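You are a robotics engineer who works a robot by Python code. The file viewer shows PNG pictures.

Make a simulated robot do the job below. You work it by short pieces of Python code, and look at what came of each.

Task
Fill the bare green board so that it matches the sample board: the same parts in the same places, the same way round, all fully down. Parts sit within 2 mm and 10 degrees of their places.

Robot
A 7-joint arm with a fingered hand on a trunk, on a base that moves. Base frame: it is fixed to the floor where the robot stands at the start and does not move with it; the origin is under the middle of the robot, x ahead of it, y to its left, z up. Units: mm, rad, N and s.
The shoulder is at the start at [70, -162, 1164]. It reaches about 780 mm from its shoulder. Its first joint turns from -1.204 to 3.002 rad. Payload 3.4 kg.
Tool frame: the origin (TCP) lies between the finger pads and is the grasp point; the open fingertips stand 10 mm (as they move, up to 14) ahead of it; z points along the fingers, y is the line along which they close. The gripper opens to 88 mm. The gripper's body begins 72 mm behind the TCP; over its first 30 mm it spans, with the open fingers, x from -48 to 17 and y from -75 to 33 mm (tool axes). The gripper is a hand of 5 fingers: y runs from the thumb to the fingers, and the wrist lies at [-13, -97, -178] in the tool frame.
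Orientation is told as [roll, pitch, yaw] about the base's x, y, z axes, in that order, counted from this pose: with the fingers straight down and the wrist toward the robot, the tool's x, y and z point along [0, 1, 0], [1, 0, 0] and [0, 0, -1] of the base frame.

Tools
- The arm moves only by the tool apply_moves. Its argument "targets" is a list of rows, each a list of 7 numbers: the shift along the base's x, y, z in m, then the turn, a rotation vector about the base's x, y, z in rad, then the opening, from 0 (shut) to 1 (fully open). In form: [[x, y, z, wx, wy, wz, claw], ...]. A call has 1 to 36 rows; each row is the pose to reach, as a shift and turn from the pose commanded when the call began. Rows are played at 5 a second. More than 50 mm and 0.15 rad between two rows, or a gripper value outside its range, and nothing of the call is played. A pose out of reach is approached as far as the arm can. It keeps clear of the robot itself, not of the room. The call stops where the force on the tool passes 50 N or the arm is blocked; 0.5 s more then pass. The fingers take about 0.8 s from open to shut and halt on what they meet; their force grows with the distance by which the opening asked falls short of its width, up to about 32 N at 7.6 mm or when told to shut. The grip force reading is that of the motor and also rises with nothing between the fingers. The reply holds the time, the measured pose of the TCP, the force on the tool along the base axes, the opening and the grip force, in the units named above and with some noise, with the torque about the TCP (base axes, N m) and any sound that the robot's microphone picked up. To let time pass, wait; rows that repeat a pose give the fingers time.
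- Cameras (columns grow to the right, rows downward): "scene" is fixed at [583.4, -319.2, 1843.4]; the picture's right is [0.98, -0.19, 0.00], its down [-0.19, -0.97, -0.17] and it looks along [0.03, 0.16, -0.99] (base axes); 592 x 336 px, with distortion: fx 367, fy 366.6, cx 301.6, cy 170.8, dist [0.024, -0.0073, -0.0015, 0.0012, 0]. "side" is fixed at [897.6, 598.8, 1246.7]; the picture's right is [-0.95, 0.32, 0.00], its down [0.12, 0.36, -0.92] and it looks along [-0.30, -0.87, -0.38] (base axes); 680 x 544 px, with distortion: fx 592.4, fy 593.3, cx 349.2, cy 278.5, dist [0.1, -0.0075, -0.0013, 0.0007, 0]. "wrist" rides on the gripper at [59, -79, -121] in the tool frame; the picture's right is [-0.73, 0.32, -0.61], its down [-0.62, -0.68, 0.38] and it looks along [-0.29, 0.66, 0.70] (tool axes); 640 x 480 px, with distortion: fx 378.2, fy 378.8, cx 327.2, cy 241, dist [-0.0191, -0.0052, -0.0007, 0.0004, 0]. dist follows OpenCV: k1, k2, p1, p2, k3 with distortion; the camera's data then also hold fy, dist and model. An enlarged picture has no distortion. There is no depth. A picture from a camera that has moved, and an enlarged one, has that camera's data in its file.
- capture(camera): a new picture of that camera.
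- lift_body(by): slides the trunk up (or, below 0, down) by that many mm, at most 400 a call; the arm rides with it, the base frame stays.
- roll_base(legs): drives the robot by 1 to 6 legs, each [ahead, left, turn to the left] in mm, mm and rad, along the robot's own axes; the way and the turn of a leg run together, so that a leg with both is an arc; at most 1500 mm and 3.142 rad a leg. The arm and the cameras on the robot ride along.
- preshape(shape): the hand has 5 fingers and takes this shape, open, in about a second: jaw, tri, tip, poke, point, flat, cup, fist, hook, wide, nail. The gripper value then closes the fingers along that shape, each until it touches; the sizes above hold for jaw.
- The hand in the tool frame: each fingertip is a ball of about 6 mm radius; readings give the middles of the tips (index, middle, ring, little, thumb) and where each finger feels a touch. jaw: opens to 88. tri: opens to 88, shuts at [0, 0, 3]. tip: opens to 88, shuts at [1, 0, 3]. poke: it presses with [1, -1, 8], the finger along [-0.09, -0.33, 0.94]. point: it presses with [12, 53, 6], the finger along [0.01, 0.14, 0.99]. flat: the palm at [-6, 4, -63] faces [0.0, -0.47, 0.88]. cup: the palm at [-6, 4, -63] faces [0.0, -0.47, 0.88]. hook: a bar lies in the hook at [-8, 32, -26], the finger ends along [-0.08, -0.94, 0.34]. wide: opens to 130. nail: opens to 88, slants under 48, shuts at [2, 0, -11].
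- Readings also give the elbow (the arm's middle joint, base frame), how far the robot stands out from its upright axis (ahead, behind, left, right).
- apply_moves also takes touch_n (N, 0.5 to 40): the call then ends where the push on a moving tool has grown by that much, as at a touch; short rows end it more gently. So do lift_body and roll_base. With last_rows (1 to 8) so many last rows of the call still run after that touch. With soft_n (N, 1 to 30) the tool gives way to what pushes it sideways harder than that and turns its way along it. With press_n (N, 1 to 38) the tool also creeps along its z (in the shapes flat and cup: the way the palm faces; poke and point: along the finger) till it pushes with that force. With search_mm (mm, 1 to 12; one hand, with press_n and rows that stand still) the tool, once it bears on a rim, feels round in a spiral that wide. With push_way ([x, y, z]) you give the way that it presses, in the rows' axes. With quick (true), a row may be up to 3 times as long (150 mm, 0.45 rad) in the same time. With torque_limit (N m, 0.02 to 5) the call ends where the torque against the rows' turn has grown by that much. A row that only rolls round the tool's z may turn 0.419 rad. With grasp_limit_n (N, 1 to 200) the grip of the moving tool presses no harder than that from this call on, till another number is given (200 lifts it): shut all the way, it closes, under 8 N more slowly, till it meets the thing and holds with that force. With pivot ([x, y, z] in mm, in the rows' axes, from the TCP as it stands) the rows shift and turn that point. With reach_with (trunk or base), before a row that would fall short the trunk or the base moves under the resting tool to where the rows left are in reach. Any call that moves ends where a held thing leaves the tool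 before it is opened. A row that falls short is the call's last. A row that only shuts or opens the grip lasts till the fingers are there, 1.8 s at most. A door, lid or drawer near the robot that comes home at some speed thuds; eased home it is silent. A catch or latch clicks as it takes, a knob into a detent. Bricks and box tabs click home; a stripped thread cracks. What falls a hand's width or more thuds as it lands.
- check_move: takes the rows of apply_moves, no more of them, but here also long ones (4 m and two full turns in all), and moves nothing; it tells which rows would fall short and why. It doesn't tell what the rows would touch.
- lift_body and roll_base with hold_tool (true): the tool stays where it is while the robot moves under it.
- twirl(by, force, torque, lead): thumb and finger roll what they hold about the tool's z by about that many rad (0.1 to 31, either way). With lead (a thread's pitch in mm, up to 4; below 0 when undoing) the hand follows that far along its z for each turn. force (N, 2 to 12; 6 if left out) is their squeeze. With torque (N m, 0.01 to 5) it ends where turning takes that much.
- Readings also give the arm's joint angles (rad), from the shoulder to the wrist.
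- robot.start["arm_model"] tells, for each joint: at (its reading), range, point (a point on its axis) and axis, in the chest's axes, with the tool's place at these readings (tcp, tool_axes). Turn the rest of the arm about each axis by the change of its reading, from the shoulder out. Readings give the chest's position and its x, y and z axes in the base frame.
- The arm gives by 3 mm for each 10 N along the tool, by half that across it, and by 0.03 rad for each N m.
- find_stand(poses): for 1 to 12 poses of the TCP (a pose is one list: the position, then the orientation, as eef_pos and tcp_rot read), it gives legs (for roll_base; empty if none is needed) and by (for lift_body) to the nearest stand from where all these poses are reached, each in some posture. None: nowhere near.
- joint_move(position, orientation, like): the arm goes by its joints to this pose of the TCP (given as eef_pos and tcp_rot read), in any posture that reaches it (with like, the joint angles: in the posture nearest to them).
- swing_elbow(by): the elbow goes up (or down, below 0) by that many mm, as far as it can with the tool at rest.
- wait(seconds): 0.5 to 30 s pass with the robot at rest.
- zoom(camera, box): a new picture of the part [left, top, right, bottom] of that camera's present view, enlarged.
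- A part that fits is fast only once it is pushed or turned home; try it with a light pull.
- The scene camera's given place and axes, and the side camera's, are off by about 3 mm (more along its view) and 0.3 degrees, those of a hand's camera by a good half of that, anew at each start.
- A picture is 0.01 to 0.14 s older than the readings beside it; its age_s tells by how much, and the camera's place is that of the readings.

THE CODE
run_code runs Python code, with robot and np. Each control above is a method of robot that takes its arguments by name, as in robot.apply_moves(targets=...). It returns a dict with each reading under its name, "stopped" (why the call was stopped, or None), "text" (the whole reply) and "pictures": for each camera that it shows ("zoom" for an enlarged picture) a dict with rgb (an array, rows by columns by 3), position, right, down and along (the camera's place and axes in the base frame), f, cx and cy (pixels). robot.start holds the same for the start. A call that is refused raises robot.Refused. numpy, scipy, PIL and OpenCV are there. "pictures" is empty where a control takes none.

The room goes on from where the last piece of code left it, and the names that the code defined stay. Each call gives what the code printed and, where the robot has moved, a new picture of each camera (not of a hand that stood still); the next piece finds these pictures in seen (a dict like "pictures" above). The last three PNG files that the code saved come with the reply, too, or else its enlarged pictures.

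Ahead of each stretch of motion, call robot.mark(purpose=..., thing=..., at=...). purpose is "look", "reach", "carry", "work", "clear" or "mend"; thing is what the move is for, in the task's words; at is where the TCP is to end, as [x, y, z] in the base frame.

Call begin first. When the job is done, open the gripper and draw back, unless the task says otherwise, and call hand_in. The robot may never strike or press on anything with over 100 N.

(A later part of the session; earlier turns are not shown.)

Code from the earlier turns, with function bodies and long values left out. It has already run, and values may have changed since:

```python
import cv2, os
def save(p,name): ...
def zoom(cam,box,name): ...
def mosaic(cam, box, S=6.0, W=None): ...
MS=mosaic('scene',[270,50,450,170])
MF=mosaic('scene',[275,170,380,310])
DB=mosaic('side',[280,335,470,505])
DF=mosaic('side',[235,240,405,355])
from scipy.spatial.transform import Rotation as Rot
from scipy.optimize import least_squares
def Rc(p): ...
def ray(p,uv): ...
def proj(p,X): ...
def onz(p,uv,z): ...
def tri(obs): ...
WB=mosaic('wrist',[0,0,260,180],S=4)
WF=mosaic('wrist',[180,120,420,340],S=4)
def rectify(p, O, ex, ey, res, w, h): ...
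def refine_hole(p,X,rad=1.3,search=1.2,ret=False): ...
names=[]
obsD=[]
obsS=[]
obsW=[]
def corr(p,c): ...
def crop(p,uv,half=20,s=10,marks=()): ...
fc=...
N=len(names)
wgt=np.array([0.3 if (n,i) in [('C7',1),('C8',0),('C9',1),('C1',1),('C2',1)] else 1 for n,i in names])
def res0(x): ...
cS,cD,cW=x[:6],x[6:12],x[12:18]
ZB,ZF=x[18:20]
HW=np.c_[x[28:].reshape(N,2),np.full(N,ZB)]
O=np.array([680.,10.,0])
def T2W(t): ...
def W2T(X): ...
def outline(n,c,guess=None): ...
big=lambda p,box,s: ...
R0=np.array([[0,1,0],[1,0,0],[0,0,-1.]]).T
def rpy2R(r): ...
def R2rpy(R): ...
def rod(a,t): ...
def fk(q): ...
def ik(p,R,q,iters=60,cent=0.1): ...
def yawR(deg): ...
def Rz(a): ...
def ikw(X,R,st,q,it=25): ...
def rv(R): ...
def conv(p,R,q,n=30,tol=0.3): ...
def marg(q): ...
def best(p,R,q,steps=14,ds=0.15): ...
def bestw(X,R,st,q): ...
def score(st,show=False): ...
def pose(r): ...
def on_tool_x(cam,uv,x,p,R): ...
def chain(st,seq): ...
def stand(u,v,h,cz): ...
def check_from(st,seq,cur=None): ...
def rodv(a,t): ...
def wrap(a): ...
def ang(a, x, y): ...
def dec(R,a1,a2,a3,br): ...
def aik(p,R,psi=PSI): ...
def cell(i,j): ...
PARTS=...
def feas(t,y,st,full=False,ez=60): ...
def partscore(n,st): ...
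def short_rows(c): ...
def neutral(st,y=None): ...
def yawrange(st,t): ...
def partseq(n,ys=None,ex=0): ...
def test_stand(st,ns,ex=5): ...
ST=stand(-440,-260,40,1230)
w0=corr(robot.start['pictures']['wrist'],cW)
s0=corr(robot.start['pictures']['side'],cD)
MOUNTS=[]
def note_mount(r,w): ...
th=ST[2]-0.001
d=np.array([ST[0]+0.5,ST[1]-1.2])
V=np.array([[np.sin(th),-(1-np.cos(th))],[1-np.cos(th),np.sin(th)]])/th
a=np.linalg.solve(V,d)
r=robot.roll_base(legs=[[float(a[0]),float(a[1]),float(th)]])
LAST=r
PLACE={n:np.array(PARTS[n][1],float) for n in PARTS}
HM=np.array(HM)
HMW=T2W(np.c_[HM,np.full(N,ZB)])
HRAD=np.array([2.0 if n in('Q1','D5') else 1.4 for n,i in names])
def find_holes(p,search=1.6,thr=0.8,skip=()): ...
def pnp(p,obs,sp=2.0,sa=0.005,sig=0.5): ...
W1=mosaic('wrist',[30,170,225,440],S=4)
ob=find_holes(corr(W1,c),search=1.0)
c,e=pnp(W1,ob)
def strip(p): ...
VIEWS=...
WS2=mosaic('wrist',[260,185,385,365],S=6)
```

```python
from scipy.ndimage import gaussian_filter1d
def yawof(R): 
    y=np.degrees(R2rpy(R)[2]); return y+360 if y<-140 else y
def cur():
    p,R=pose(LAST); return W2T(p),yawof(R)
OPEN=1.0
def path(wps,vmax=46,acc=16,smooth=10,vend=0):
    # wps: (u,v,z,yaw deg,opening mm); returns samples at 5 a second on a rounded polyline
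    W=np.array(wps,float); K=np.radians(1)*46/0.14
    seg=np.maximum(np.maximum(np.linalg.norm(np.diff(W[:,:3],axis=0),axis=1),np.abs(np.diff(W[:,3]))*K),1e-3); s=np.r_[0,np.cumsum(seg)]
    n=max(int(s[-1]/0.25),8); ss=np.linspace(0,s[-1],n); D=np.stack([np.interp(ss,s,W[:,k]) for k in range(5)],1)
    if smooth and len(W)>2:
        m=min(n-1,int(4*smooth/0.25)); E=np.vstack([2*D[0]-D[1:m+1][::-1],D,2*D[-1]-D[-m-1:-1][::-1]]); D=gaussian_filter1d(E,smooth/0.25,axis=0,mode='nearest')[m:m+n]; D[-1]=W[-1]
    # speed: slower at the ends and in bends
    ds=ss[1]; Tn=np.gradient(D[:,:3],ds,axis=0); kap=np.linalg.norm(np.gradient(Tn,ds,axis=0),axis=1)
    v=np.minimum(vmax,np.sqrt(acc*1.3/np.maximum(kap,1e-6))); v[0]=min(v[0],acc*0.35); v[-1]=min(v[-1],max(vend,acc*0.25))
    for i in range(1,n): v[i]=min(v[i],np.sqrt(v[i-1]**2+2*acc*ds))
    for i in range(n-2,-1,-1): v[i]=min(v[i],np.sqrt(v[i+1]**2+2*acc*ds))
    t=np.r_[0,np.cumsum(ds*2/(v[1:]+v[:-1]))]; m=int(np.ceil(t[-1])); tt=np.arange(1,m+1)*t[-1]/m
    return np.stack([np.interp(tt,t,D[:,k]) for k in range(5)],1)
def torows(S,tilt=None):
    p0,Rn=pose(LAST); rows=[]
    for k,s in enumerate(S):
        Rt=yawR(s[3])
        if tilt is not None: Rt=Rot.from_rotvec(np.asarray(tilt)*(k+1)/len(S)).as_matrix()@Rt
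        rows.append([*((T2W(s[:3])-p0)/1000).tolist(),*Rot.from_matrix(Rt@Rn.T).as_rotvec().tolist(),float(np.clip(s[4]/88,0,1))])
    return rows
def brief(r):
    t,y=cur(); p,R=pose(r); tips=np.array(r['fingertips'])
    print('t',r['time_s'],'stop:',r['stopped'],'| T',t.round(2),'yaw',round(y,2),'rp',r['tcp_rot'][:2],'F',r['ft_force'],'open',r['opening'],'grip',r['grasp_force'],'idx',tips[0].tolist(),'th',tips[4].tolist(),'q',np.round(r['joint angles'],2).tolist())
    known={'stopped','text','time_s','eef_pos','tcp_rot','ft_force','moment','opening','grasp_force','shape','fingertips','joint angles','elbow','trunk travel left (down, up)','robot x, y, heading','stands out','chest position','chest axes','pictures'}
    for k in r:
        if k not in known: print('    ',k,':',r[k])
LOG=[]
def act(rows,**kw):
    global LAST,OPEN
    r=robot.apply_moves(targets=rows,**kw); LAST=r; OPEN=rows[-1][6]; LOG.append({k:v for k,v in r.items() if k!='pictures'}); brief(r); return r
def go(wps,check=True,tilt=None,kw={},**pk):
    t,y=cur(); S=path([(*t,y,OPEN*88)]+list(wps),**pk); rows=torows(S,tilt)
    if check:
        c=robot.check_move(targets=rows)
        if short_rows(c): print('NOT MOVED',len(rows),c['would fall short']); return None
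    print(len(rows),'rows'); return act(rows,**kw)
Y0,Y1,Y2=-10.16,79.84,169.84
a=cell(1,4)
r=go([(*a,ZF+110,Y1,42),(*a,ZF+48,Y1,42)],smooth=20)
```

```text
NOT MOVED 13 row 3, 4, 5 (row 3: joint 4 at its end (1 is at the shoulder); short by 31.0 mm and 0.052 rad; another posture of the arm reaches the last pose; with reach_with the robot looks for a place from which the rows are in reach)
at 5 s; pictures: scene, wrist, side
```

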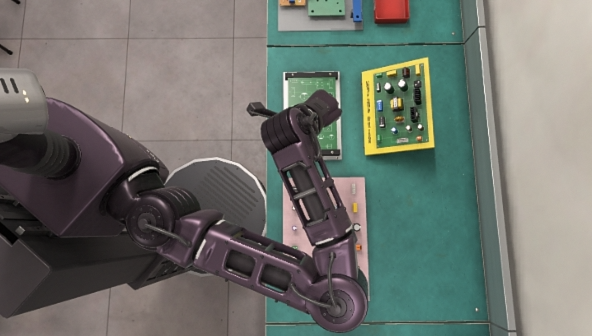

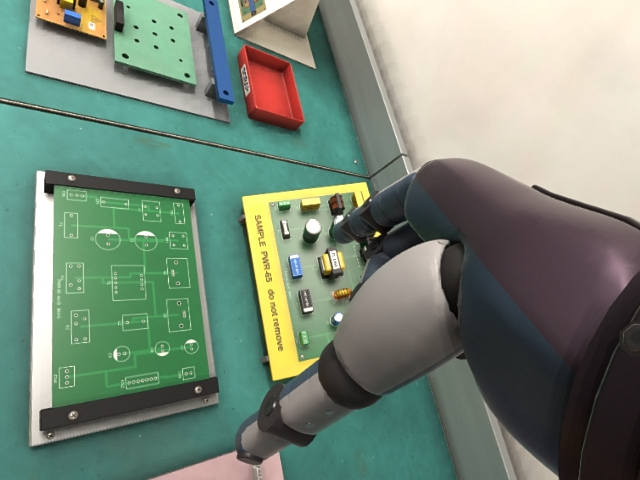

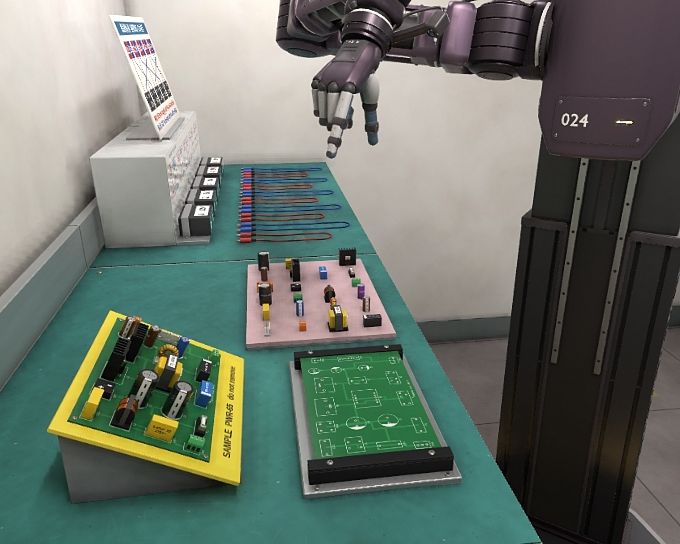

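```python
r=go([(30,-230,ZF+170,62,60),(*a,ZF+100,Y1,42),(*a,ZF+48,Y1,42)],smooth=22)
```

```text
13 rows
t 8.6 stop: None | T [  -1.74 -436.45  860.  ] yaw 79.58 rp [-0.001, -0.003] F [0.4, 0.3, -0.1] open 42.4 grip 0.0 idx [0.2, 26.2, 3.2] th [0.0, -29.0, 2.7] q [1.76, 2.33, -2.27, 1.81, 2.04, -0.89, -1.52]
     joints allow a turn about the tool's z of : [0.698, -2.793]
at 9 s; pictures: scene, wrist, side
```

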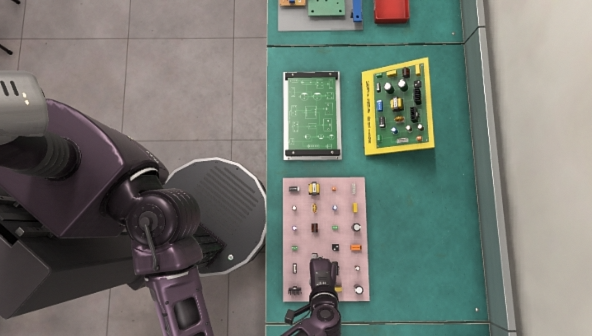

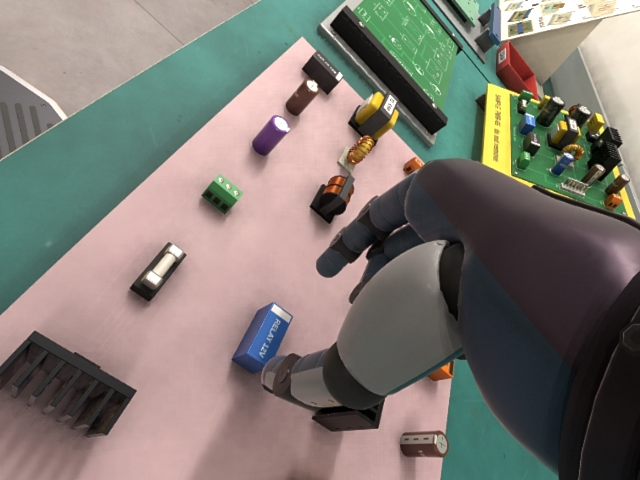

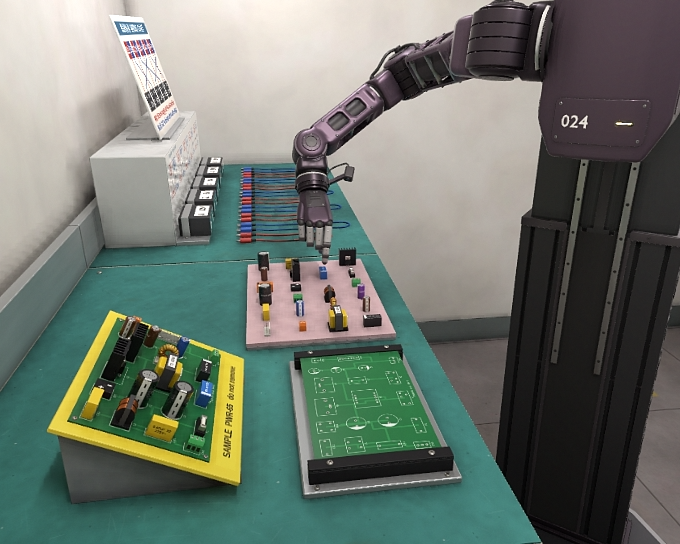

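```python
note_mount(LAST,seen['wrist'])
MT=np.mean([m[0] for m in MOUNTS],0); MR=Rot.from_matrix([m[1] for m in MOUNTS]).mean().as_matrix(); print(MT,np.std([m[0] for m in MOUNTS],0))
def toolpose(w):   # tool pose that goes with a wrist picture's nominal camera data
    R=MR.T@Rc(w); R=R.T; return np.array(w['position'])-R@MT,R
MC=np.r_[0,0,0,R0.T@[-0.1e-3,-2.8e-3,-2.7e-3]]
def wfix(w,mc=None):
    mc=MC if mc is None else mc; p,R=toolpose(w); return corr(w,np.r_[R@mc[:3],R@mc[3:]])
def wzoom(box): return robot.zoom(camera='wrist',box=box)['pictures']['zoom']
W2=mosaic('wrist',[345,0,460,100],S=6)
ob=find_holes(wfix(W2),search=2.5,thr=0.7); print(len(ob),np.array([[*o[3],o[2]] for o in ob])[::4])
def boxv(c,L,Wd,z0,z1):
    return np.array([[c[0]+sx*L/2,c[1]+sy*Wd/2,z] for z in(z0,z1) for sx,sy in((-1,-1),(1,-1),(1,1),(-1,1))])
BE=[(0,1),(1,2),(2,3),(3,0),(4,5),(5,6),(6,7),(7,4),(0,4),(1,5),(2,6),(3,7)]
def line(im,a,b,col=(255,0,0)): cv2.line(im,tuple(np.round(np.asarray(a)*16).astype(int).tolist()),tuple(np.round(np.asarray(b)*16).astype(int).tolist()),col,1,cv2.LINE_AA,4)
def drawbox(im,cam,V,col=(255,0,0)):
    uv=proj(cam,V)
    for i,j in BE: line(im,uv[i],uv[j],col)
W3=mosaic('wrist',[120,160,340,400],S=4); w=wfix(W3); im=W3['rgb'].copy()
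drawbox(im,w,T2W(boxv(cell(1,4),12.5,28.5,ZF,ZF+15.6))); drawbox(im,w,T2W(boxv(cell(0,4),9.5,26,ZF,ZF+5))); drawbox(im,w,T2W(boxv(cell(0,3),15,9,ZF,ZF+13.6)))
save(im,'a.png')
W4=mosaic('wrist',[485,80,640,220],S=6); save(W4,'b.png')
W5=mosaic('wrist',[380,400,490,480],S=6); save(W5,'c.png')
```

```text
[  58.538  -78.588 -120.653] [0.822 0.907 0.892]
7 [[ 2.    -0.55   0.     0.894]
 [ 1.25  -0.35   0.     0.933]]
at 9 s; pictures: a.png, b.png, c.png
```

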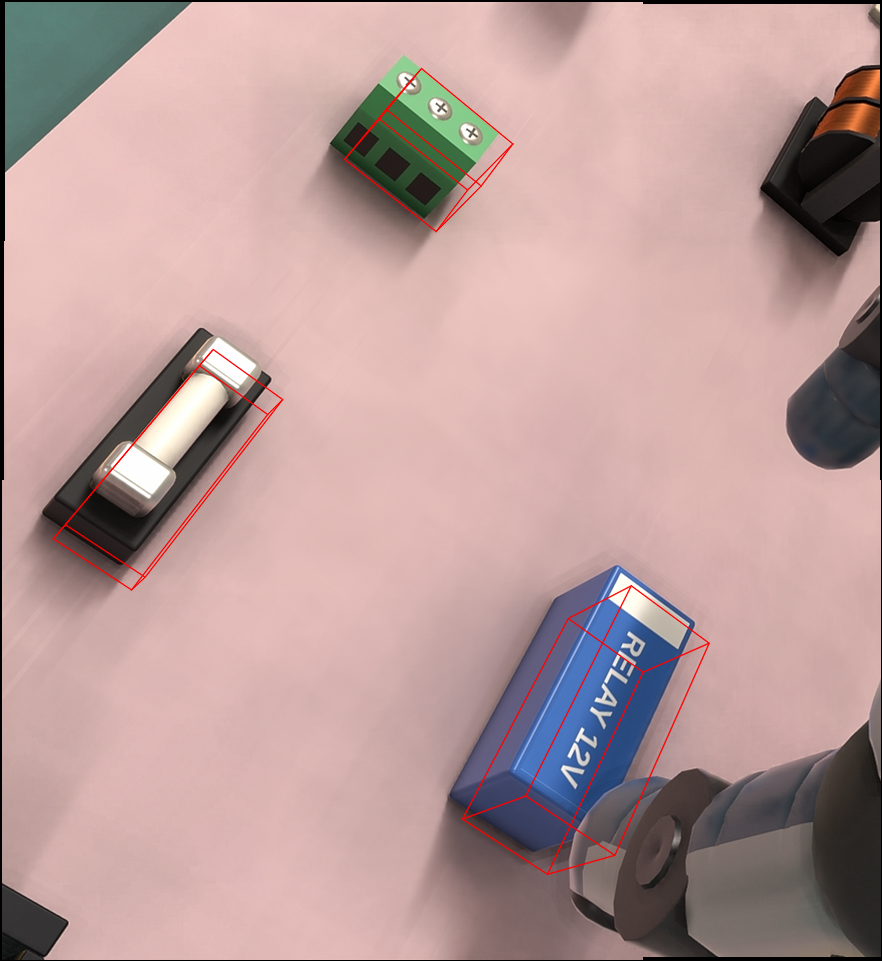

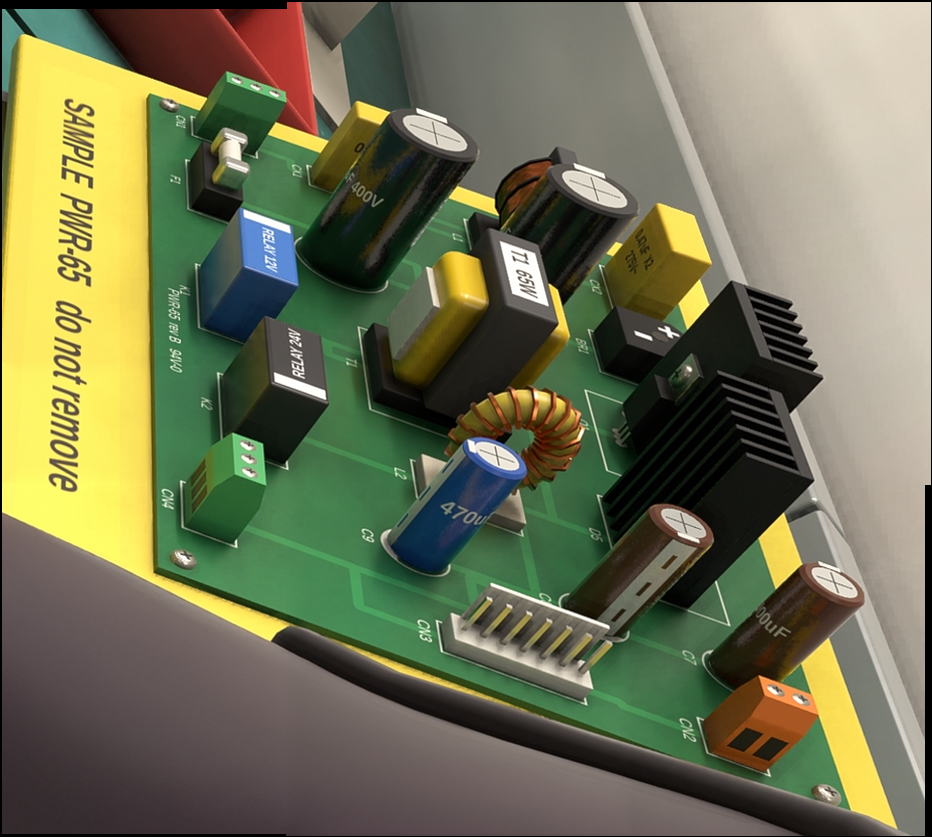

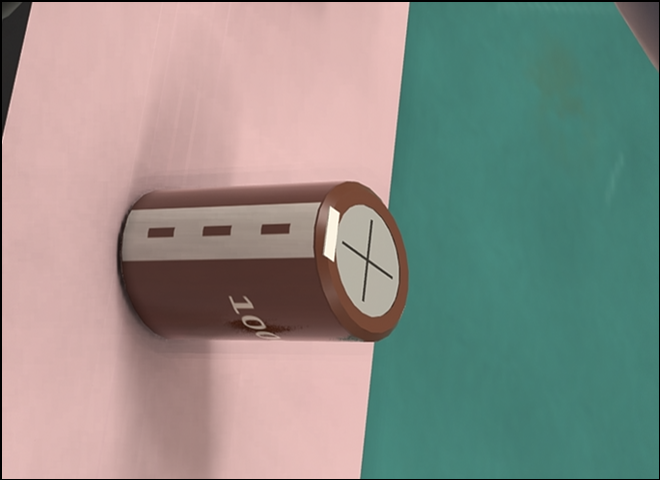

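```python
for m in MOUNTS: print(m[0],Rot.from_matrix(m[1]@MOUNTS[0][1].T).as_rotvec()*1e3)
print(strip(LAST['pictures']['wrist'])); print(strip(seen['wrist'])); print(strip(W3))
print(LAST['text'])
D1=mosaic('side',[270,205,383,295],S=6); d=corr(D1,cD); im=D1['rgb'].copy(); p,R=pose(LAST)
def drawtips(im,cam,r,p=None,R=None):
    if p is None: p,R=pose(r)
    for k,rad in((0,5.8),(4,7.0)):
        X=R@np.array(r['fingertips'][k])+p; uv=proj(cam,X); rr=rad*cam['f']/((X-cam['position'])@cam['along']); cv2.circle(im,tuple(np.round(uv*16).astype(int).tolist()),int(rr*16),(255,255,0),1,cv2.LINE_AA,4)
drawtips(im,d,LAST); drawbox(im,d,T2W(boxv(cell(1,4),12.5,28.5,ZF,ZF+15.6))); save(cv2.resize(im,None,fx=1.8,fy=1.8,interpolation=cv2.INTER_CUBIC),'a.png')
S1=mosaic('scene',[270,245,368,301],S=6); d=corr(S1,cS); im=S1['rgb'].copy(); drawtips(im,d,LAST); save(cv2.resize(im,None,fx=2,fy=2,interpolation=cv2.INTER_CUBIC),'b.png')
im=W3['rgb'].copy(); drawtips(im,wfix(W3),LAST); save(im,'c.png')
```

```text
[  57.685  -79.016 -121.385] [0. 0. 0.]
[  57.828  -79.016 -121.369] [ 0.546 -0.727  0.444]
[  58.964  -79.291 -120.665] [ 2.875 -2.199 -0.962]
[  59.675  -77.029 -119.191] [ 0.609 -1.984 -1.289]
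Traceback (most recent call last):
  File "code29", line 3, in <module>
    print(strip(LAST['pictures']['wrist'])); print(strip(seen['wrist'])); print(strip(W3))
                ~~~~~~~~~~~~~~~~^^^^^^^^^
KeyError: 'wrist'
at 9 s; pictures: none, as the robot has not moved
```

```python
print(LAST['pictures'].keys()); print(strip(seen['wrist'])); print(strip(W3))
print(LAST['text'])
D1=mosaic('side',[270,205,383,295],S=6); d=corr(D1,cD); im=D1['rgb'].copy(); p,R=pose(LAST)
def drawtips(im,cam,r,p=None,R=None,col=(255,255,0)):
    if p is None: p,R=pose(r)
    for k,rad in((0,5.8),(4,7.0)):
        X=R@np.array(r['fingertips'][k])+p; uv=proj(cam,X); rr=rad*cam['f']/((X-cam['position'])@cam['along']); cv2.circle(im,tuple(np.round(uv*16).astype(int).tolist()),int(rr*16),col,1,cv2.LINE_AA,4)
drawtips(im,d,LAST); drawbox(im,d,T2W(boxv(cell(1,4),12.5,28.5,ZF,ZF+15.6))); save(cv2.resize(im,None,fx=1.8,fy=1.8,interpolation=cv2.INTER_CUBIC),'a.png')
S1=mosaic('scene',[270,245,368,301],S=6); d=corr(S1,cS); im=S1['rgb'].copy(); drawtips(im,d,LAST); save(cv2.resize(im,None,fx=2,fy=2,interpolation=cv2.INTER_CUBIC),'b.png')
W6=mosaic('wrist',[240,220,400,420],S=4); im=W6['rgb'].copy(); drawtips(im,W6,LAST); save(im,'c.png')
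```

```text
dict_keys([])
{'position': array([ 528.5, -484.6,  978.9]), 'right': array([0.772, 0.183, 0.608]), 'down': array([ 0.49 , -0.781, -0.387]), 'along': array([ 0.404,  0.597, -0.693]), 'f': 378.2, 'cx': 327.2, 'cy': 241.0, 'fy': 378.8, 'dist': array([-0.019, -0.005, -0.001,  0.   ,  0.   ]), 'model': 'radial', 'age_s': 0.017}
{'position': array([ 528.5, -484.6,  978.9]), 'right': array([0.772, 0.183, 0.608]), 'down': array([ 0.49 , -0.781, -0.387]), 'along': array([ 0.404,  0.597, -0.693]), 'f': np.float64(1498.5), 'cx': np.float64(831.0), 'cy': np.float64(324.0), 'age_s': 0.017}
time_s: 8.6
eef_pos: [601.3, -419.3, 860.0]
tcp_rot: [-0.001, -0.003, 1.389]
ft_force: [0.4, 0.3, -0.1]
moment: [0.01, 0.01, 0.01]
opening: 42.4
grasp_force: 0.0
shape: tip
fingertips: [[0.2, 26.2, 3.2], [-7.2, -2.7, -38.6], [-21.8, -5.8, -46.1], [-30.8, -6.4, -52.2], [0.0, -29.0, 2.7]]
joint angles: [1.765, 2.33, -2.271, 1.808, 2.035, -0.89, -1.524]
elbow: [371.3, -555.0, 1170.7]
joints allow a turn about the tool's z of: [0.698, -2.793]
trunk travel left (down, up): [-715.0, 225.0]
robot x, y, heading: [204.4, -172.4, 0.705]
stands out: [261.0, 261.0, 261.0, 575.0]
chest position: [205.8, -175.1, 1226.1]
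chest axes: [[0.7635, 0.6458, 0.001], [-0.6458, 0.7635, 0.0025], [0.0008, -0.0025, 1.0]]
at 9 s; pictures: a.png, b.png, c.png
```

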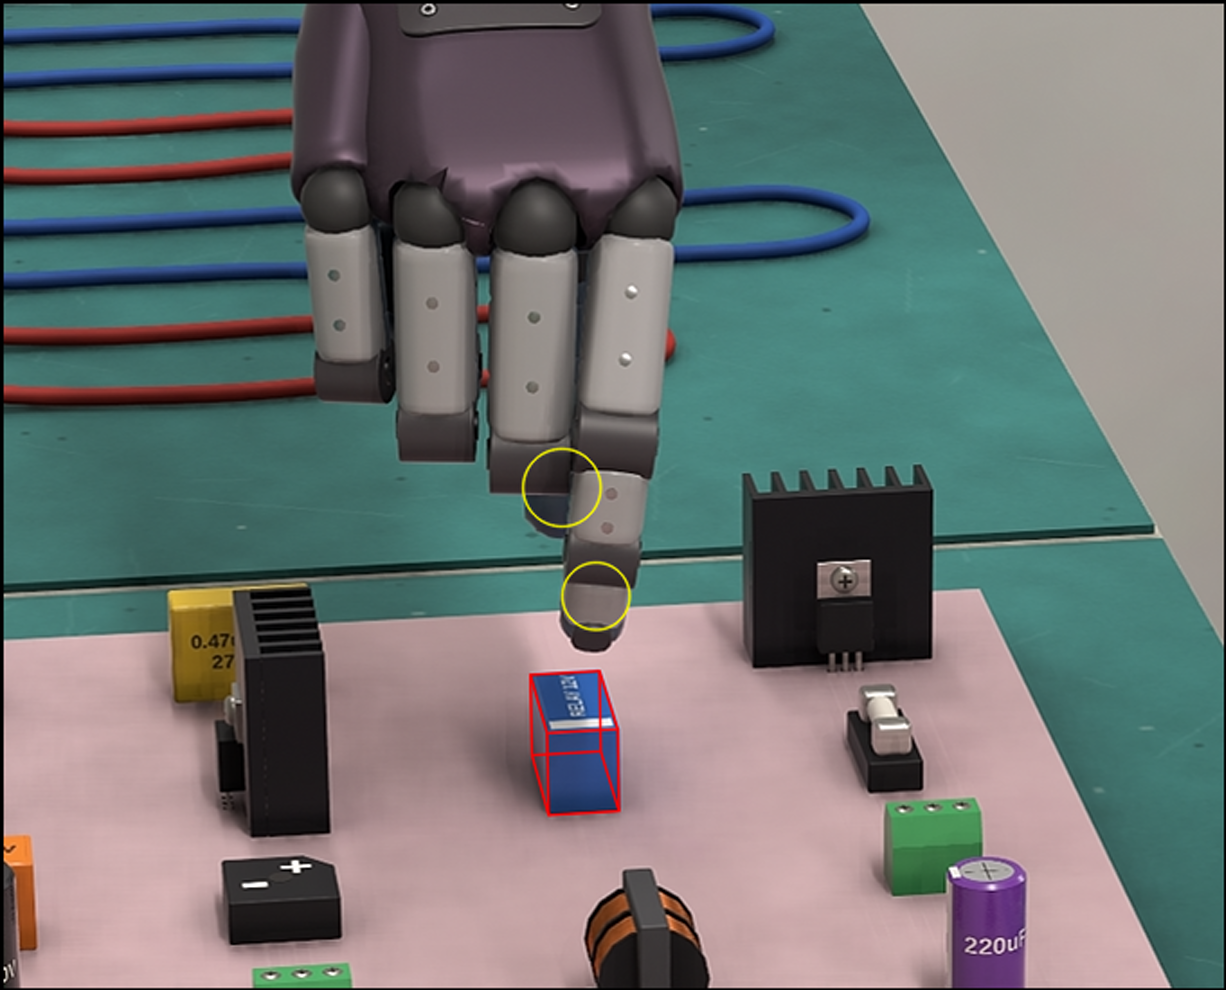

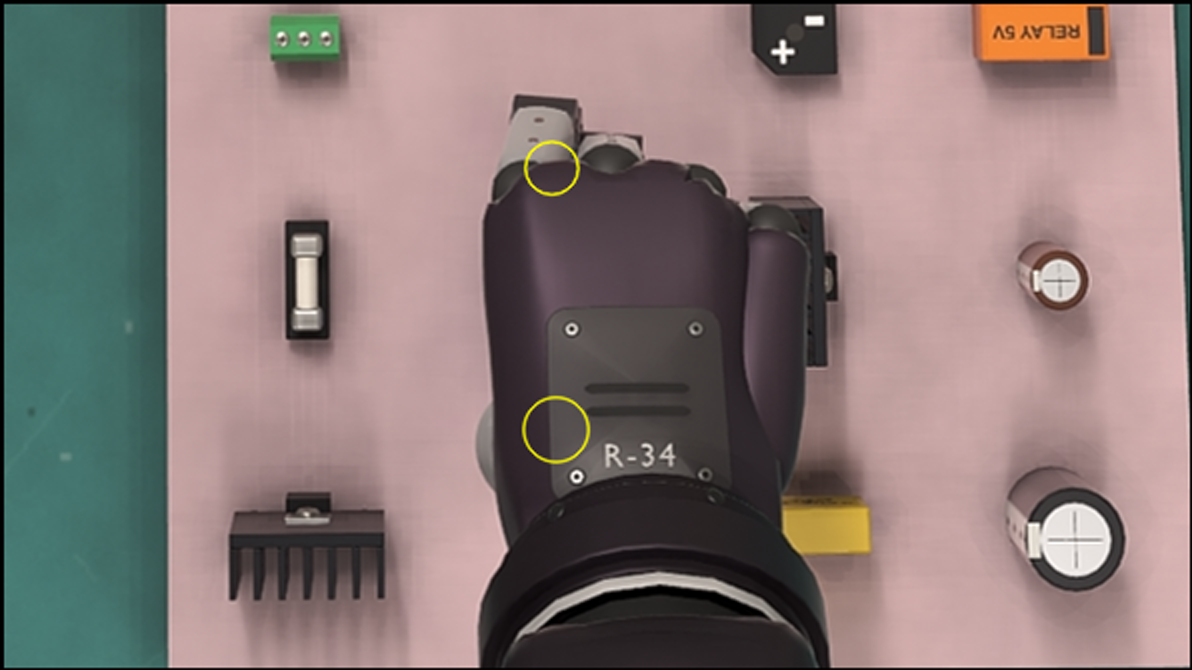

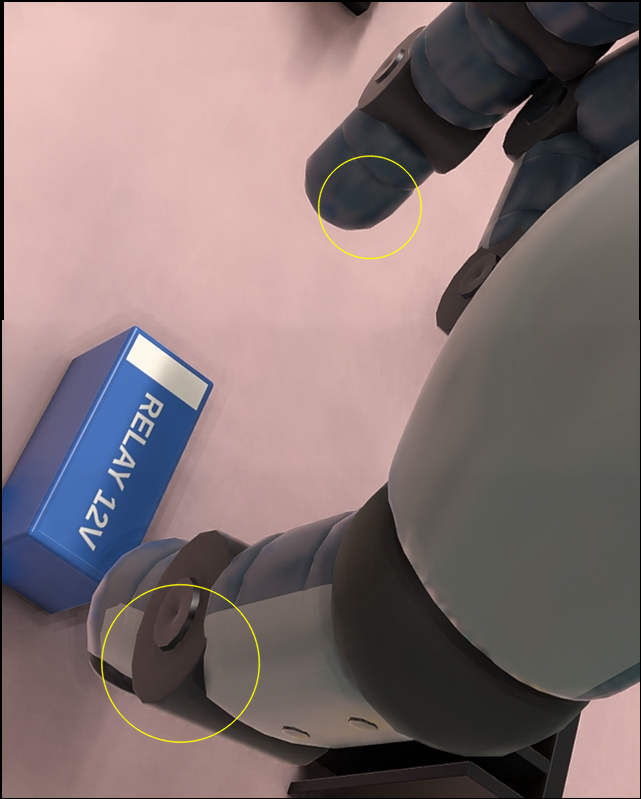

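```python
W7=mosaic('wrist',[245,25,352,160],S=6)
ob=find_holes(wfix(W2),search=3.5,thr=0.7); c,e=pnp(W2,ob,sp=2,sa=0.004); ob=find_holes(corr(W2,c),search=1.2,thr=0.75); print(len(ob),e)
VIEWS.append((strip(W2),[(o[0],o[1]) for o in ob]))
def blob(p,uv,rad,it=3):
    # centroid of the bright patch round uv
    g=p['rgb'].astype(float).min(2); uv=np.array(uv,float)
    for _ in range(it):
        yy,xx=np.mgrid[:g.shape[0],:g.shape[1]]; m=np.hypot(xx-uv[0],yy-uv[1])<rad; v=g[m]; th=(np.percentile(v,90)+np.percentile(v,10))/2
        b=((g>th)&m).astype(np.uint8); cs,_=cv2.findContours(b,cv2.RETR_EXTERNAL,cv2.CHAIN_APPROX_NONE); hull=cv2.convexHull(np.vstack(cs)); M=cv2.moments(hull); uv=np.array([M['m10'],M['m01']])/M['m00']
    return uv
save(W7,'a.png')
FP={'Cb':[('S',MF,(496,587)),('D',DF,(172,168)),('W',W5,(367,261))],
'scr0':[('S',MF,(107,467)),('D',DF,(710.5,236)),('W',WF,(584,772)),('W',W3,(408,82))],
'scr2':[('S',MF,(129.5,467)),('D',DF,(742,234)),('W',WF,(600,749)),('W',W3,(471,132))],
'pur':[('S',MF,(117,347)),('D',DF,(757,270)),('W',WF,(492,622))],
'Ca':[('S',MF,(116,228)),('D',DF,(789,345)),('W',WF,(363,485))]}
rows=[]
for k,L in FP.items():
    ims=[crop(p,uv,20,5) for c,p,uv in L]; ims+=[np.zeros_like(ims[0])]*(4-len(ims)); rows.append(np.hstack(ims))
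save(np.vstack(rows),'b.png')
```

```text
7 1.0286452364381375
at 9 s; pictures: a.png, b.png
```

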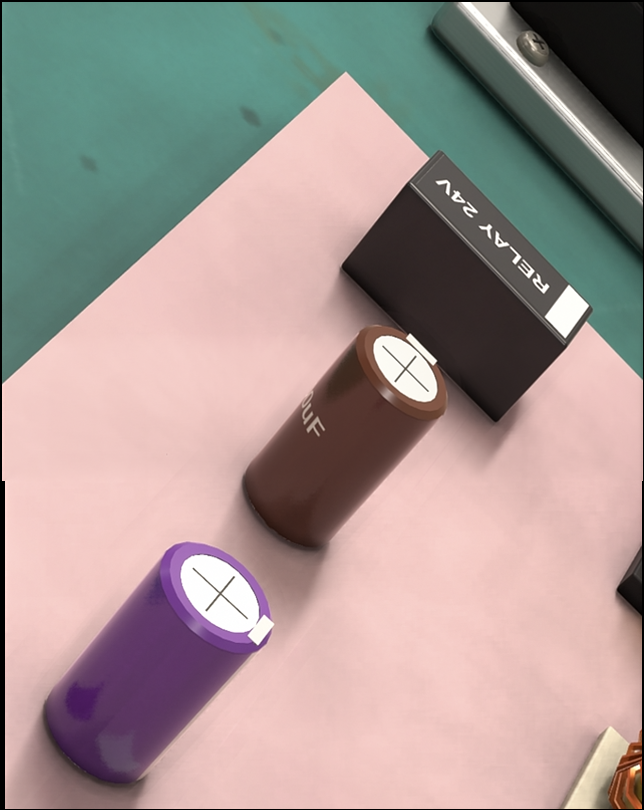

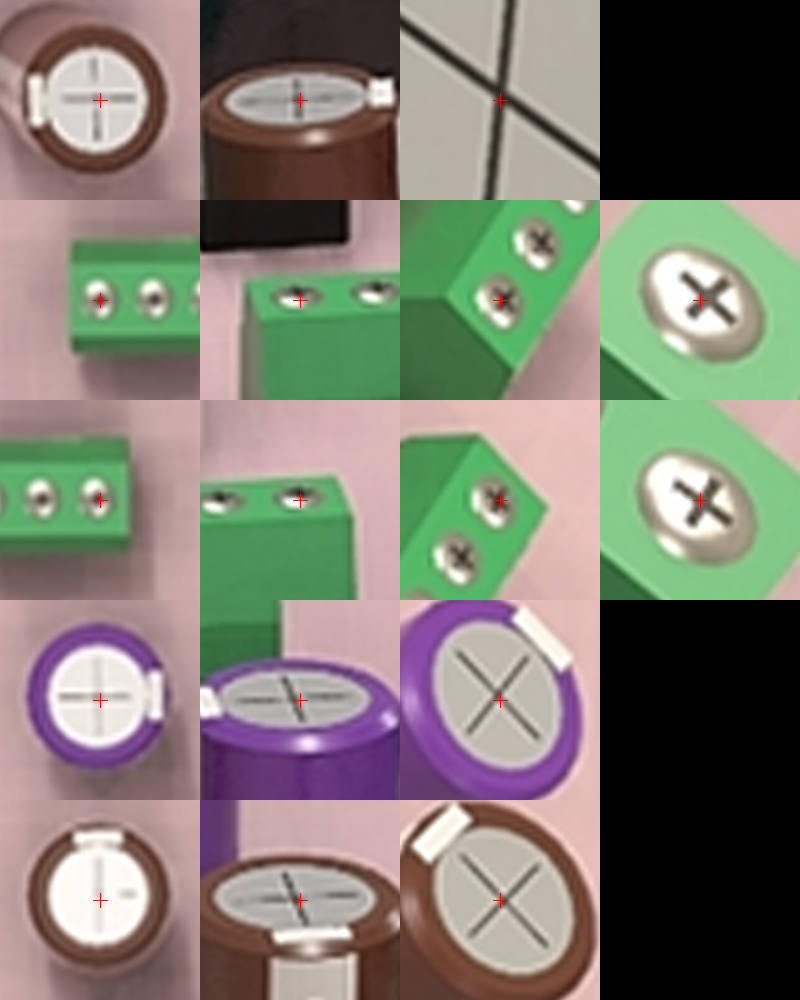

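```python
FP={'Cb':[('S',MF,(495.2,586.8)),('D',DF,(171.4,167.8)),('W',W5,(367.1,260.4))],
'scr0':[('S',MF,(106.9,466.8)),('D',DF,(710.0,234.6)),('W',WF,(584.4,771.6)),('W',W3,(409.6,81.4))],
'scr2':[('S',MF,(129.1,466.6)),('D',DF,(742,233.0)),('W',WF,(599.4,748.8)),('W',W3,(471.5,132.3))],
'pur':[('S',MF,(116.6,346.2)),('D',DF,(755.6,269.8)),('W',WF,(491.6,621.0)),('W',W7,(219.5,593))],
'Ca':[('S',MF,(115.7,227.0)),('D',DF,(788.0,344.6)),('W',WF,(363.8,484.8)),('W',W7,(405,368.5))]}
for k in range(4): FP['f%d'%k]=list(fc[k])
FP['f0'].append(('W',W7,(345.5,71)))
MT=np.array([59.,-79,-121]); MR=Rot.from_matrix([m[1] for m in MOUNTS]).mean().as_matrix()
def obsq(k): return [o for o in FP[k]]
kk=[k for k in range(N) if wgt[k]==1]
def bundle(pv=0.05,pa=0.0002,show=True):
    keys=list(FP); nv=len(VIEWS)
    vid=lambda p:int(np.argmin([np.linalg.norm(np.array(p['position'])-v[0]['position']) for v in VIEWS]))
    X0=np.array([tri([(corr(p,{'S':cS,'D':cD}[c]),uv) for c,p,uv in FP[k] if c!='W'])[0] for k in keys])
    def unpack(x): return x[:6],x[6:12],x[12:18],x[18:22],x[22:22+6*nv].reshape(nv,6),x[22+6*nv:].reshape(-1,3)
    def f(x):
        a,b,mc,bp,dv,X=unpack(x); H=(HMW-O)@Rz(bp[3]).T+O+bp[:3]; r=[]
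        r.append((proj(corr(MS,a),H[kk])-np.array(obsS)[kk]).ravel()/0.2); r.append((proj(corr(DB,b),H[kk])-np.array(obsD)[kk]).ravel()/0.25)
        for (p,ob),d in zip(VIEWS,dv):
            if len(ob): r.append((proj(corr(wfix(p,mc),d),H[[o[0] for o in ob]])-np.array([o[1] for o in ob])).ravel()/0.4)
        for k,Xk in zip(keys,X):
            for c,p,uv in FP[k]:
                q=corr(p,a) if c=='S' else corr(p,b) if c=='D' else corr(wfix(p,mc),dv[vid(p)]); r.append((proj(q,Xk)-uv)/0.5)
        r+=[a[:3]/3,a[3:]/0.004,b[:3]/3,b[3:]/0.004,mc[:3]/2,mc[3:]/0.003,dv[:,:3].ravel()/pv,dv[:,3:].ravel()/pa]
        return np.concatenate(r)
    x0=np.r_[cS,cD,MC,np.zeros(4+6*nv),X0.ravel()]; sc=np.r_[[1,1,1,1e-3,1e-3,1e-3]*3,1,1,1,1e-3,[1,1,1,1e-3,1e-3,1e-3]*nv,np.ones(X0.size)]
    s=least_squares(f,x0,x_scale=sc,loss='soft_l1'); u=unpack(s.x); k6=np.array([1,1,1,1e3,1e3,1e3]); sd=np.sqrt(np.diag(np.linalg.inv(s.jac.T@s.jac)))
    if show:
        print('cost',round(2*s.cost,1),len(s.fun),'mount',u[2]*k6,'sd',sd[12:18]*k6,'\nboard',u[3]*[1,1,1,1e3],sd[18:22]*[1,1,1,1e3]); print((u[4]*k6).round(2))
    return u,keys
u,keys=bundle(); u2,_=bundle(1.0,0.001)
for k,X in zip(keys,u[5]): print(k,W2T(X-u[3][:3])-[0,0,ZF])
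```

```text
cost 654.9 554 mount [-0.973 -2.603 -0.599 -3.352  0.694  7.342] sd [0.255 0.268 1.541 0.46  0.449 0.772] 
board [-1.908 -2.638  0.766 -5.183] [0.246 0.265 1.538 0.727]
[[-0.02 -0.01  0.02 -0.07 -0.   -0.05]
 [ 0.02  0.05  0.    0.84 -0.11 -0.3 ]
 [-0.   -0.02 -0.02 -0.61  0.02 14.14]]
cost 500.1 554 mount [-0.62  -2.187 -0.547 -2.476  0.377  4.824] sd [1.211 1.287 1.555 0.753 0.863 2.411] 
board [-2.257 -1.448  0.296 -3.146] [1.217 1.263 1.561 2.207]
[[-0.49  0.23  0.07 -0.33 -0.41 -0.66]
 [ 0.03  0.94 -0.13  0.51  0.09 -1.08]
 [ 1.26 -0.65  0.2  -0.44  0.01 15.38]]
Cb [ 109.002 -434.822   24.995]
scr0 [ -62.86  -382.326   14.03 ]
scr2 [ -53.053 -382.85    14.734]
pur [ -58.352 -328.938   24.893]
Ca [ -58.71  -275.114   24.845]
f0 [ -90.325 -187.737    0.526]
f1 [ 142.593 -188.992   -0.033]
f2 [ 140.755 -524.611    0.33 ]
f3 [ -90.975 -523.45     0.187]
at 9 s; pictures: none, as the robot has not moved
```

```python
VIEWS[2]=(VIEWS[2][0],[])
u,keys=bundle(); u2,_=bundle(1.0,0.001)
q=corr(wfix(W2,u[2]),u[4][2]); H=(HMW-O)@Rz(u[3][3]).T+O+u[3][:3]; im=cv2.resize(W2['rgb'],None,fx=2,fy=2,interpolation=cv2.INTER_CUBIC)
for uv in proj(q,H): cv2.drawMarker(im,tuple(np.round(uv*2+0.5).astype(int).tolist()),(255,0,0),cv2.MARKER_CROSS,7,1)
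save(im,'a.png')
for k,X in zip(keys,u[5]): print(k,[np.round(proj(corr(p,u[0]) if c=='S' else corr(p,u[1]) if c=='D' else wfix(p,u[2]),X)-uv,1) for c,p,uv in FP[k]])
```

```text
cost 351.3 540 mount [-0.49  -1.681 -0.677 -3.903 -0.087  4.115] sd [0.264 0.23  1.554 0.517 0.456 0.657] 
board [-1.473 -1.22   0.847 -1.656] [0.204 0.186 1.553 0.637]
[[-0.03 -0.02  0.01 -0.06  0.17  0.02]
 [ 0.05  0.14 -0.03  0.9  -0.1  -0.1 ]
 [-0.01 -0.04  0.01 -0.06 -0.02  0.06]]
cost 297.3 540 mount [ 0.051 -1.224 -0.546 -2.72   0.054  4.16 ] sd [1.135 1.108 1.552 0.792 0.809 2.185] 
board [-1.453 -0.416  0.159 -1.923] [1.134 1.063 1.558 2.104]
[[-0.45  0.23 -0.01 -0.16 -0.13 -0.23]
 [ 0.54  0.73 -0.29  0.5   0.2  -0.55]
 [ 0.25 -0.86  0.46 -0.1  -0.31  0.48]]
Cb [array([-0.7, -1.9]), array([1.2, 3.4]), array([0.3, 0.6])]
scr0 [array([-0. , -0.9]), array([31.9, -1.3]), array([-0.2, -0.1]), array([-0.3,  0.6])]
scr2 [array([-0.5, -0.2]), array([-31.8,   0.5]), array([0.8, 0.4]), array([-0.3,  0. ])]
pur [array([-0.3, -0.2]), array([ 0. , -0.1]), array([-0. ,  0.2]), array([-0.2,  0.3])]
Ca [array([-0.2, -0.2]), array([-0.2,  0.1]), array([-0. ,  0.6]), array([-0.2,  0.1])]
f0 [array([0.2, 0.2]), array([-0.5,  0.3]), array([ 0.1, -0. ]), array([-0.5, -0.2])]
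f1 [array([-0.4,  0. ]), array([-0.3, -0.2]), array([-0.4,  0.3])]
f2 [array([ 0.3, -0. ]), array([0.2, 0. ])]
f3 [array([-0.2, -0. ]), array([-0.2,  0. ])]
at 9 s; pictures: a.png
```

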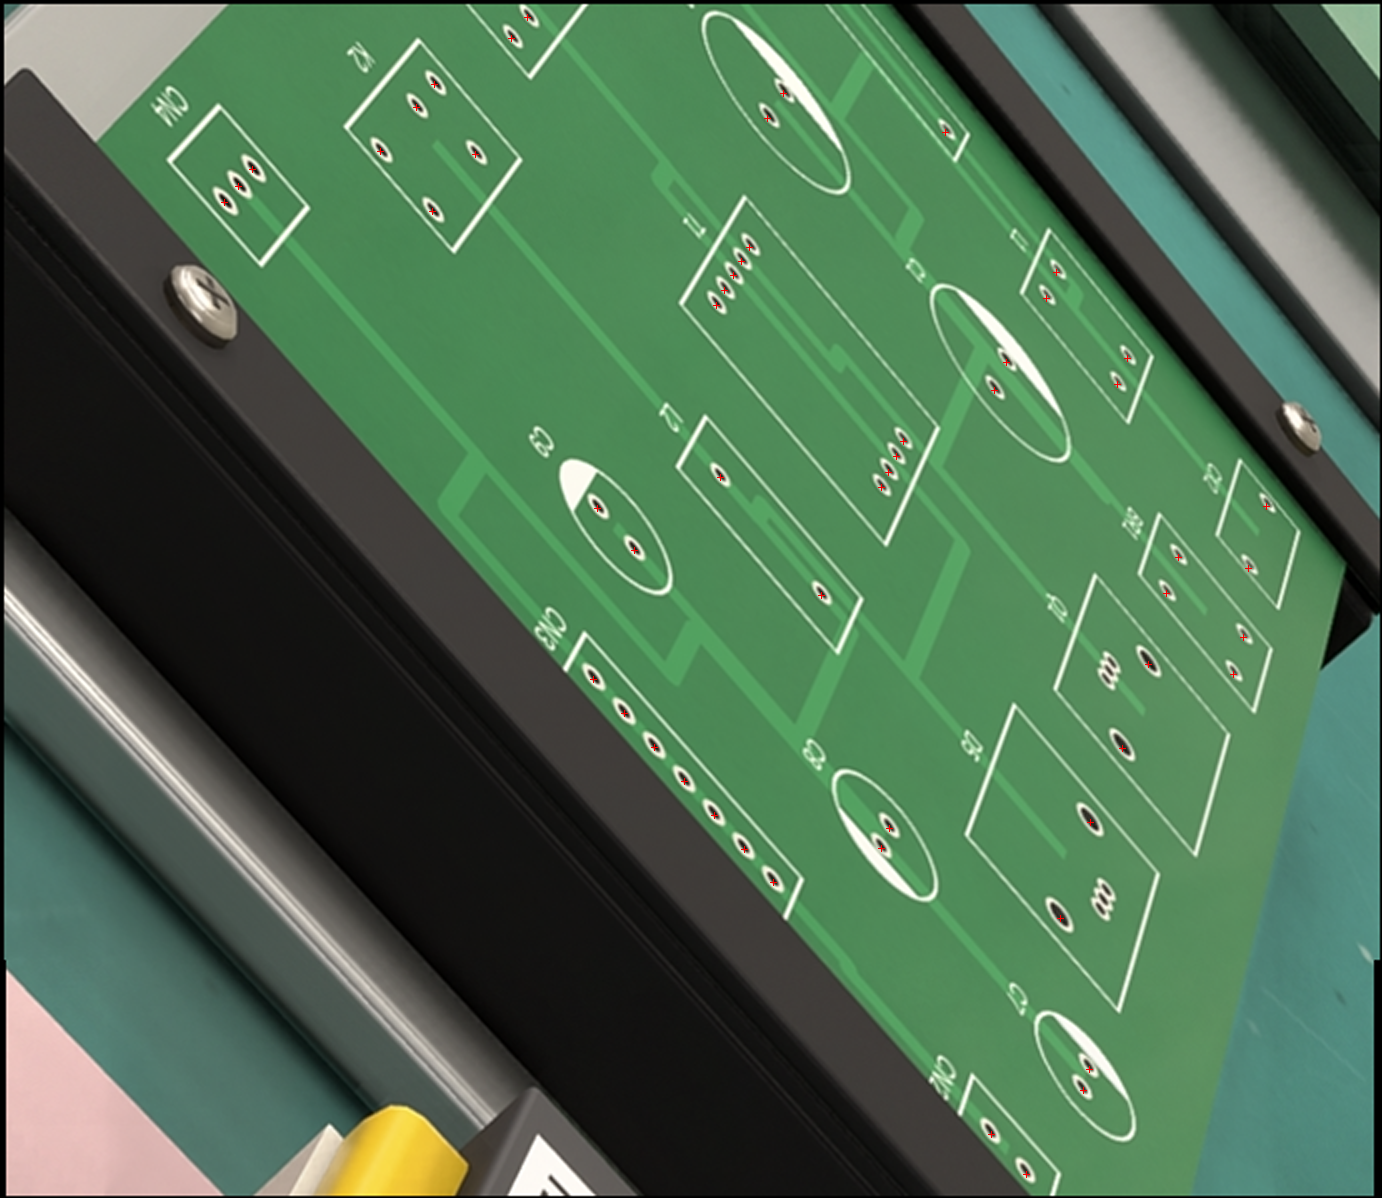

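```python
FP['scr0'][1],FP['scr2'][1]=FP['scr2'][1],FP['scr0'][1]
def shifted(q,bp):  # camera as seen from the board model's frame
    Ri=Rz(-bp[3]); o=dict(q); o['position']=Ri@(q['position']-O-bp[:3])+O; o['right'],o['down'],o['along']=(Ri@Rc(q).T).T; return o
ob=find_holes(shifted(q,u[3]),search=1.6,thr=0.75); print(len(ob)); VIEWS[2]=(VIEWS[2][0],[(o[0],o[1]) for o in ob])
u,keys=bundle(); u2,_=bundle(1.0,0.001); u3,_=bundle(0.3,0.0007)
for k,X in zip(keys,u3[5]): print(k,W2T(Rz(-u3[3][3])@(X-O-u3[3][:3])+O)-[0,0,ZF],[np.round(proj(corr(p,u3[0]) if c=='S' else corr(p,u3[1]) if c=='D' else wfix(p,u3[2]),X)-uv,1) for c,p,uv in FP[k]])
```

```text
48
cost 122.8 636 mount [-0.394 -1.898 -0.869 -2.703 -0.033  2.913] sd [0.222 0.149 1.584 0.278 0.294 0.642] 
board [-2.175 -0.603  0.506 -0.32 ] [0.19  0.163 1.585 0.63 ]
[[-0.03 -0.02  0.   -0.08  0.1   0.04]
 [ 0.06  1.03 -0.17  0.68 -0.1  -0.11]
 [-0.01 -0.04  0.15 -0.11  0.    0.05]]
cost 42.0 636 mount [ 0.032 -1.134 -0.557 -2.446  0.088  4.316] sd [1.131 1.087 1.553 0.721 0.672 2.18 ] 
board [-1.386 -0.404  0.122 -1.845] [1.122 1.055 1.559 2.113]
[[-0.46  0.22 -0.02 -0.16 -0.34 -0.02]
 [ 0.58  0.72 -0.31  0.59  0.07 -0.33]
 [ 0.22 -0.84  0.5  -0.47 -0.2   0.06]]
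cost 52.6 636 mount [-0.024 -1.814 -0.607 -2.548  0.046  3.814] sd [0.679 0.49  1.539 0.581 0.523 1.858] 
board [-1.989 -0.535  0.158 -1.298] [0.588 0.476 1.54  1.819]
[[-0.22 -0.05 -0.01 -0.12 -0.11  0.03]
 [ 0.41  0.95 -0.36  0.66 -0.08 -0.27]
 [-0.03 -0.33  0.44 -0.5  -0.13  0.09]]
Cb [ 111.635 -437.373   24.79 ] [array([-0.1,  0.2]), array([0.1, 0.3]), array([4. , 4.5])]
scr0 [ -61.336 -383.252   14.152] [array([-0. , -0.3]), array([-0.2, -0. ]), array([0.2, 0.7]), array([-0. ,  0.5])]
scr2 [ -51.345 -383.319   14.216] [array([-0.2, -0.2]), array([-0.2, -0.1]), array([0.1, 0.7]), array([0.2, 0.7])]
pur [ -56.352 -329.406   24.842] [array([-0.2,  0. ]), array([-0.1, -0.1]), array([-0.1,  0.5]), array([0.6, 0. ])]
Ca [ -56.3   -275.398   24.822] [array([-0.1, -0.1]), array([-0.3,  0. ]), array([-0. ,  0.8]), array([ 0.8, -0.4])]
f0 [ -88.278 -188.349   -0.072] [array([0.1, 0.4]), array([-0.4,  0.4]), array([-0. ,  0.5]), array([ 0.2, -0.7])]
f1 [ 143.632 -188.361   -0.059] [array([-0.6,  0.2]), array([-0.3, -0.1]), array([-0.2,  0.3])]
f2 [ 143.6   -524.249    0.21 ] [array([ 0.1, -0. ]), array([0.1, 0. ])]
f3 [ -88.278 -524.294    0.032] [array([-0.2, -0. ]), array([-0.1,  0. ])]
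at 9 s; pictures: none, as the robot has not moved
```

```python
u3,_=bundle(0.7,0.0008)
MC=u3[2].copy(); BP=u3[3].copy()
def cell(i,j): return np.array([-56.33+56*i,-221.33-54*j])
def wcam(w,dv=np.zeros(6)): return shifted(corr(wfix(w),dv),BP)
def tool_from(camc):  # true tool pose from a located wrist camera
    Rt=Rot.from_rotvec(MC[3:]).as_matrix()@MR.T   # camera axes in the tool frame (columns)
    R=Rc(camc).T@Rt.T; return camc['position']-R@(MT+MC[:3]),R
cSb=u3[0]; cDb=u3[1]
def dcam(p): return shifted(corr(p,cDb),BP)
def scam(p): return shifted(corr(p,cSb),BP)
wc=wcam(W6,u3[4][2]); pt,Rt=tool_from(wc); print('true tool',W2T(pt),np.degrees(R2rpy(Rt)),'read',cur())
im=W6['rgb'].copy(); drawtips(im,wc,LAST,pt,Rt); drawbox(im,wc,T2W(boxv(cell(1,4),12.5,28.5,ZF,ZF+15.8))); save(cv2.resize(im,None,fx=1.6,fy=1.6,interpolation=cv2.INTER_CUBIC),'a.png')
d=dcam(D1); im=D1['rgb'].copy(); drawtips(im,d,LAST,pt,Rt); save(cv2.resize(im[200:470,230:430],None,fx=4,fy=4,interpolation=cv2.INTER_CUBIC),'b.png')
```

```text
cost 44.0 636 mount [ 0.06  -1.419 -0.574 -2.475  0.07   4.302] sd [0.972 0.879 1.544 0.626 0.571 2.06 ] 
board [-1.634 -0.52   0.118 -1.798] [0.929 0.845 1.548 2.013]
[[-0.39  0.05 -0.03 -0.13 -0.26  0.02]
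 [ 0.54  0.77 -0.33  0.55  0.03 -0.3 ]
 [ 0.08 -0.68  0.47 -0.48 -0.17  0.09]]
true tool [   0.144 -434.288  858.6  ] [-0.062 -0.204 79.656] read (array([  -1.738, -436.451,  860.   ]), np.float64(79.58383774367135))
at 9 s; pictures: a.png, b.png
```

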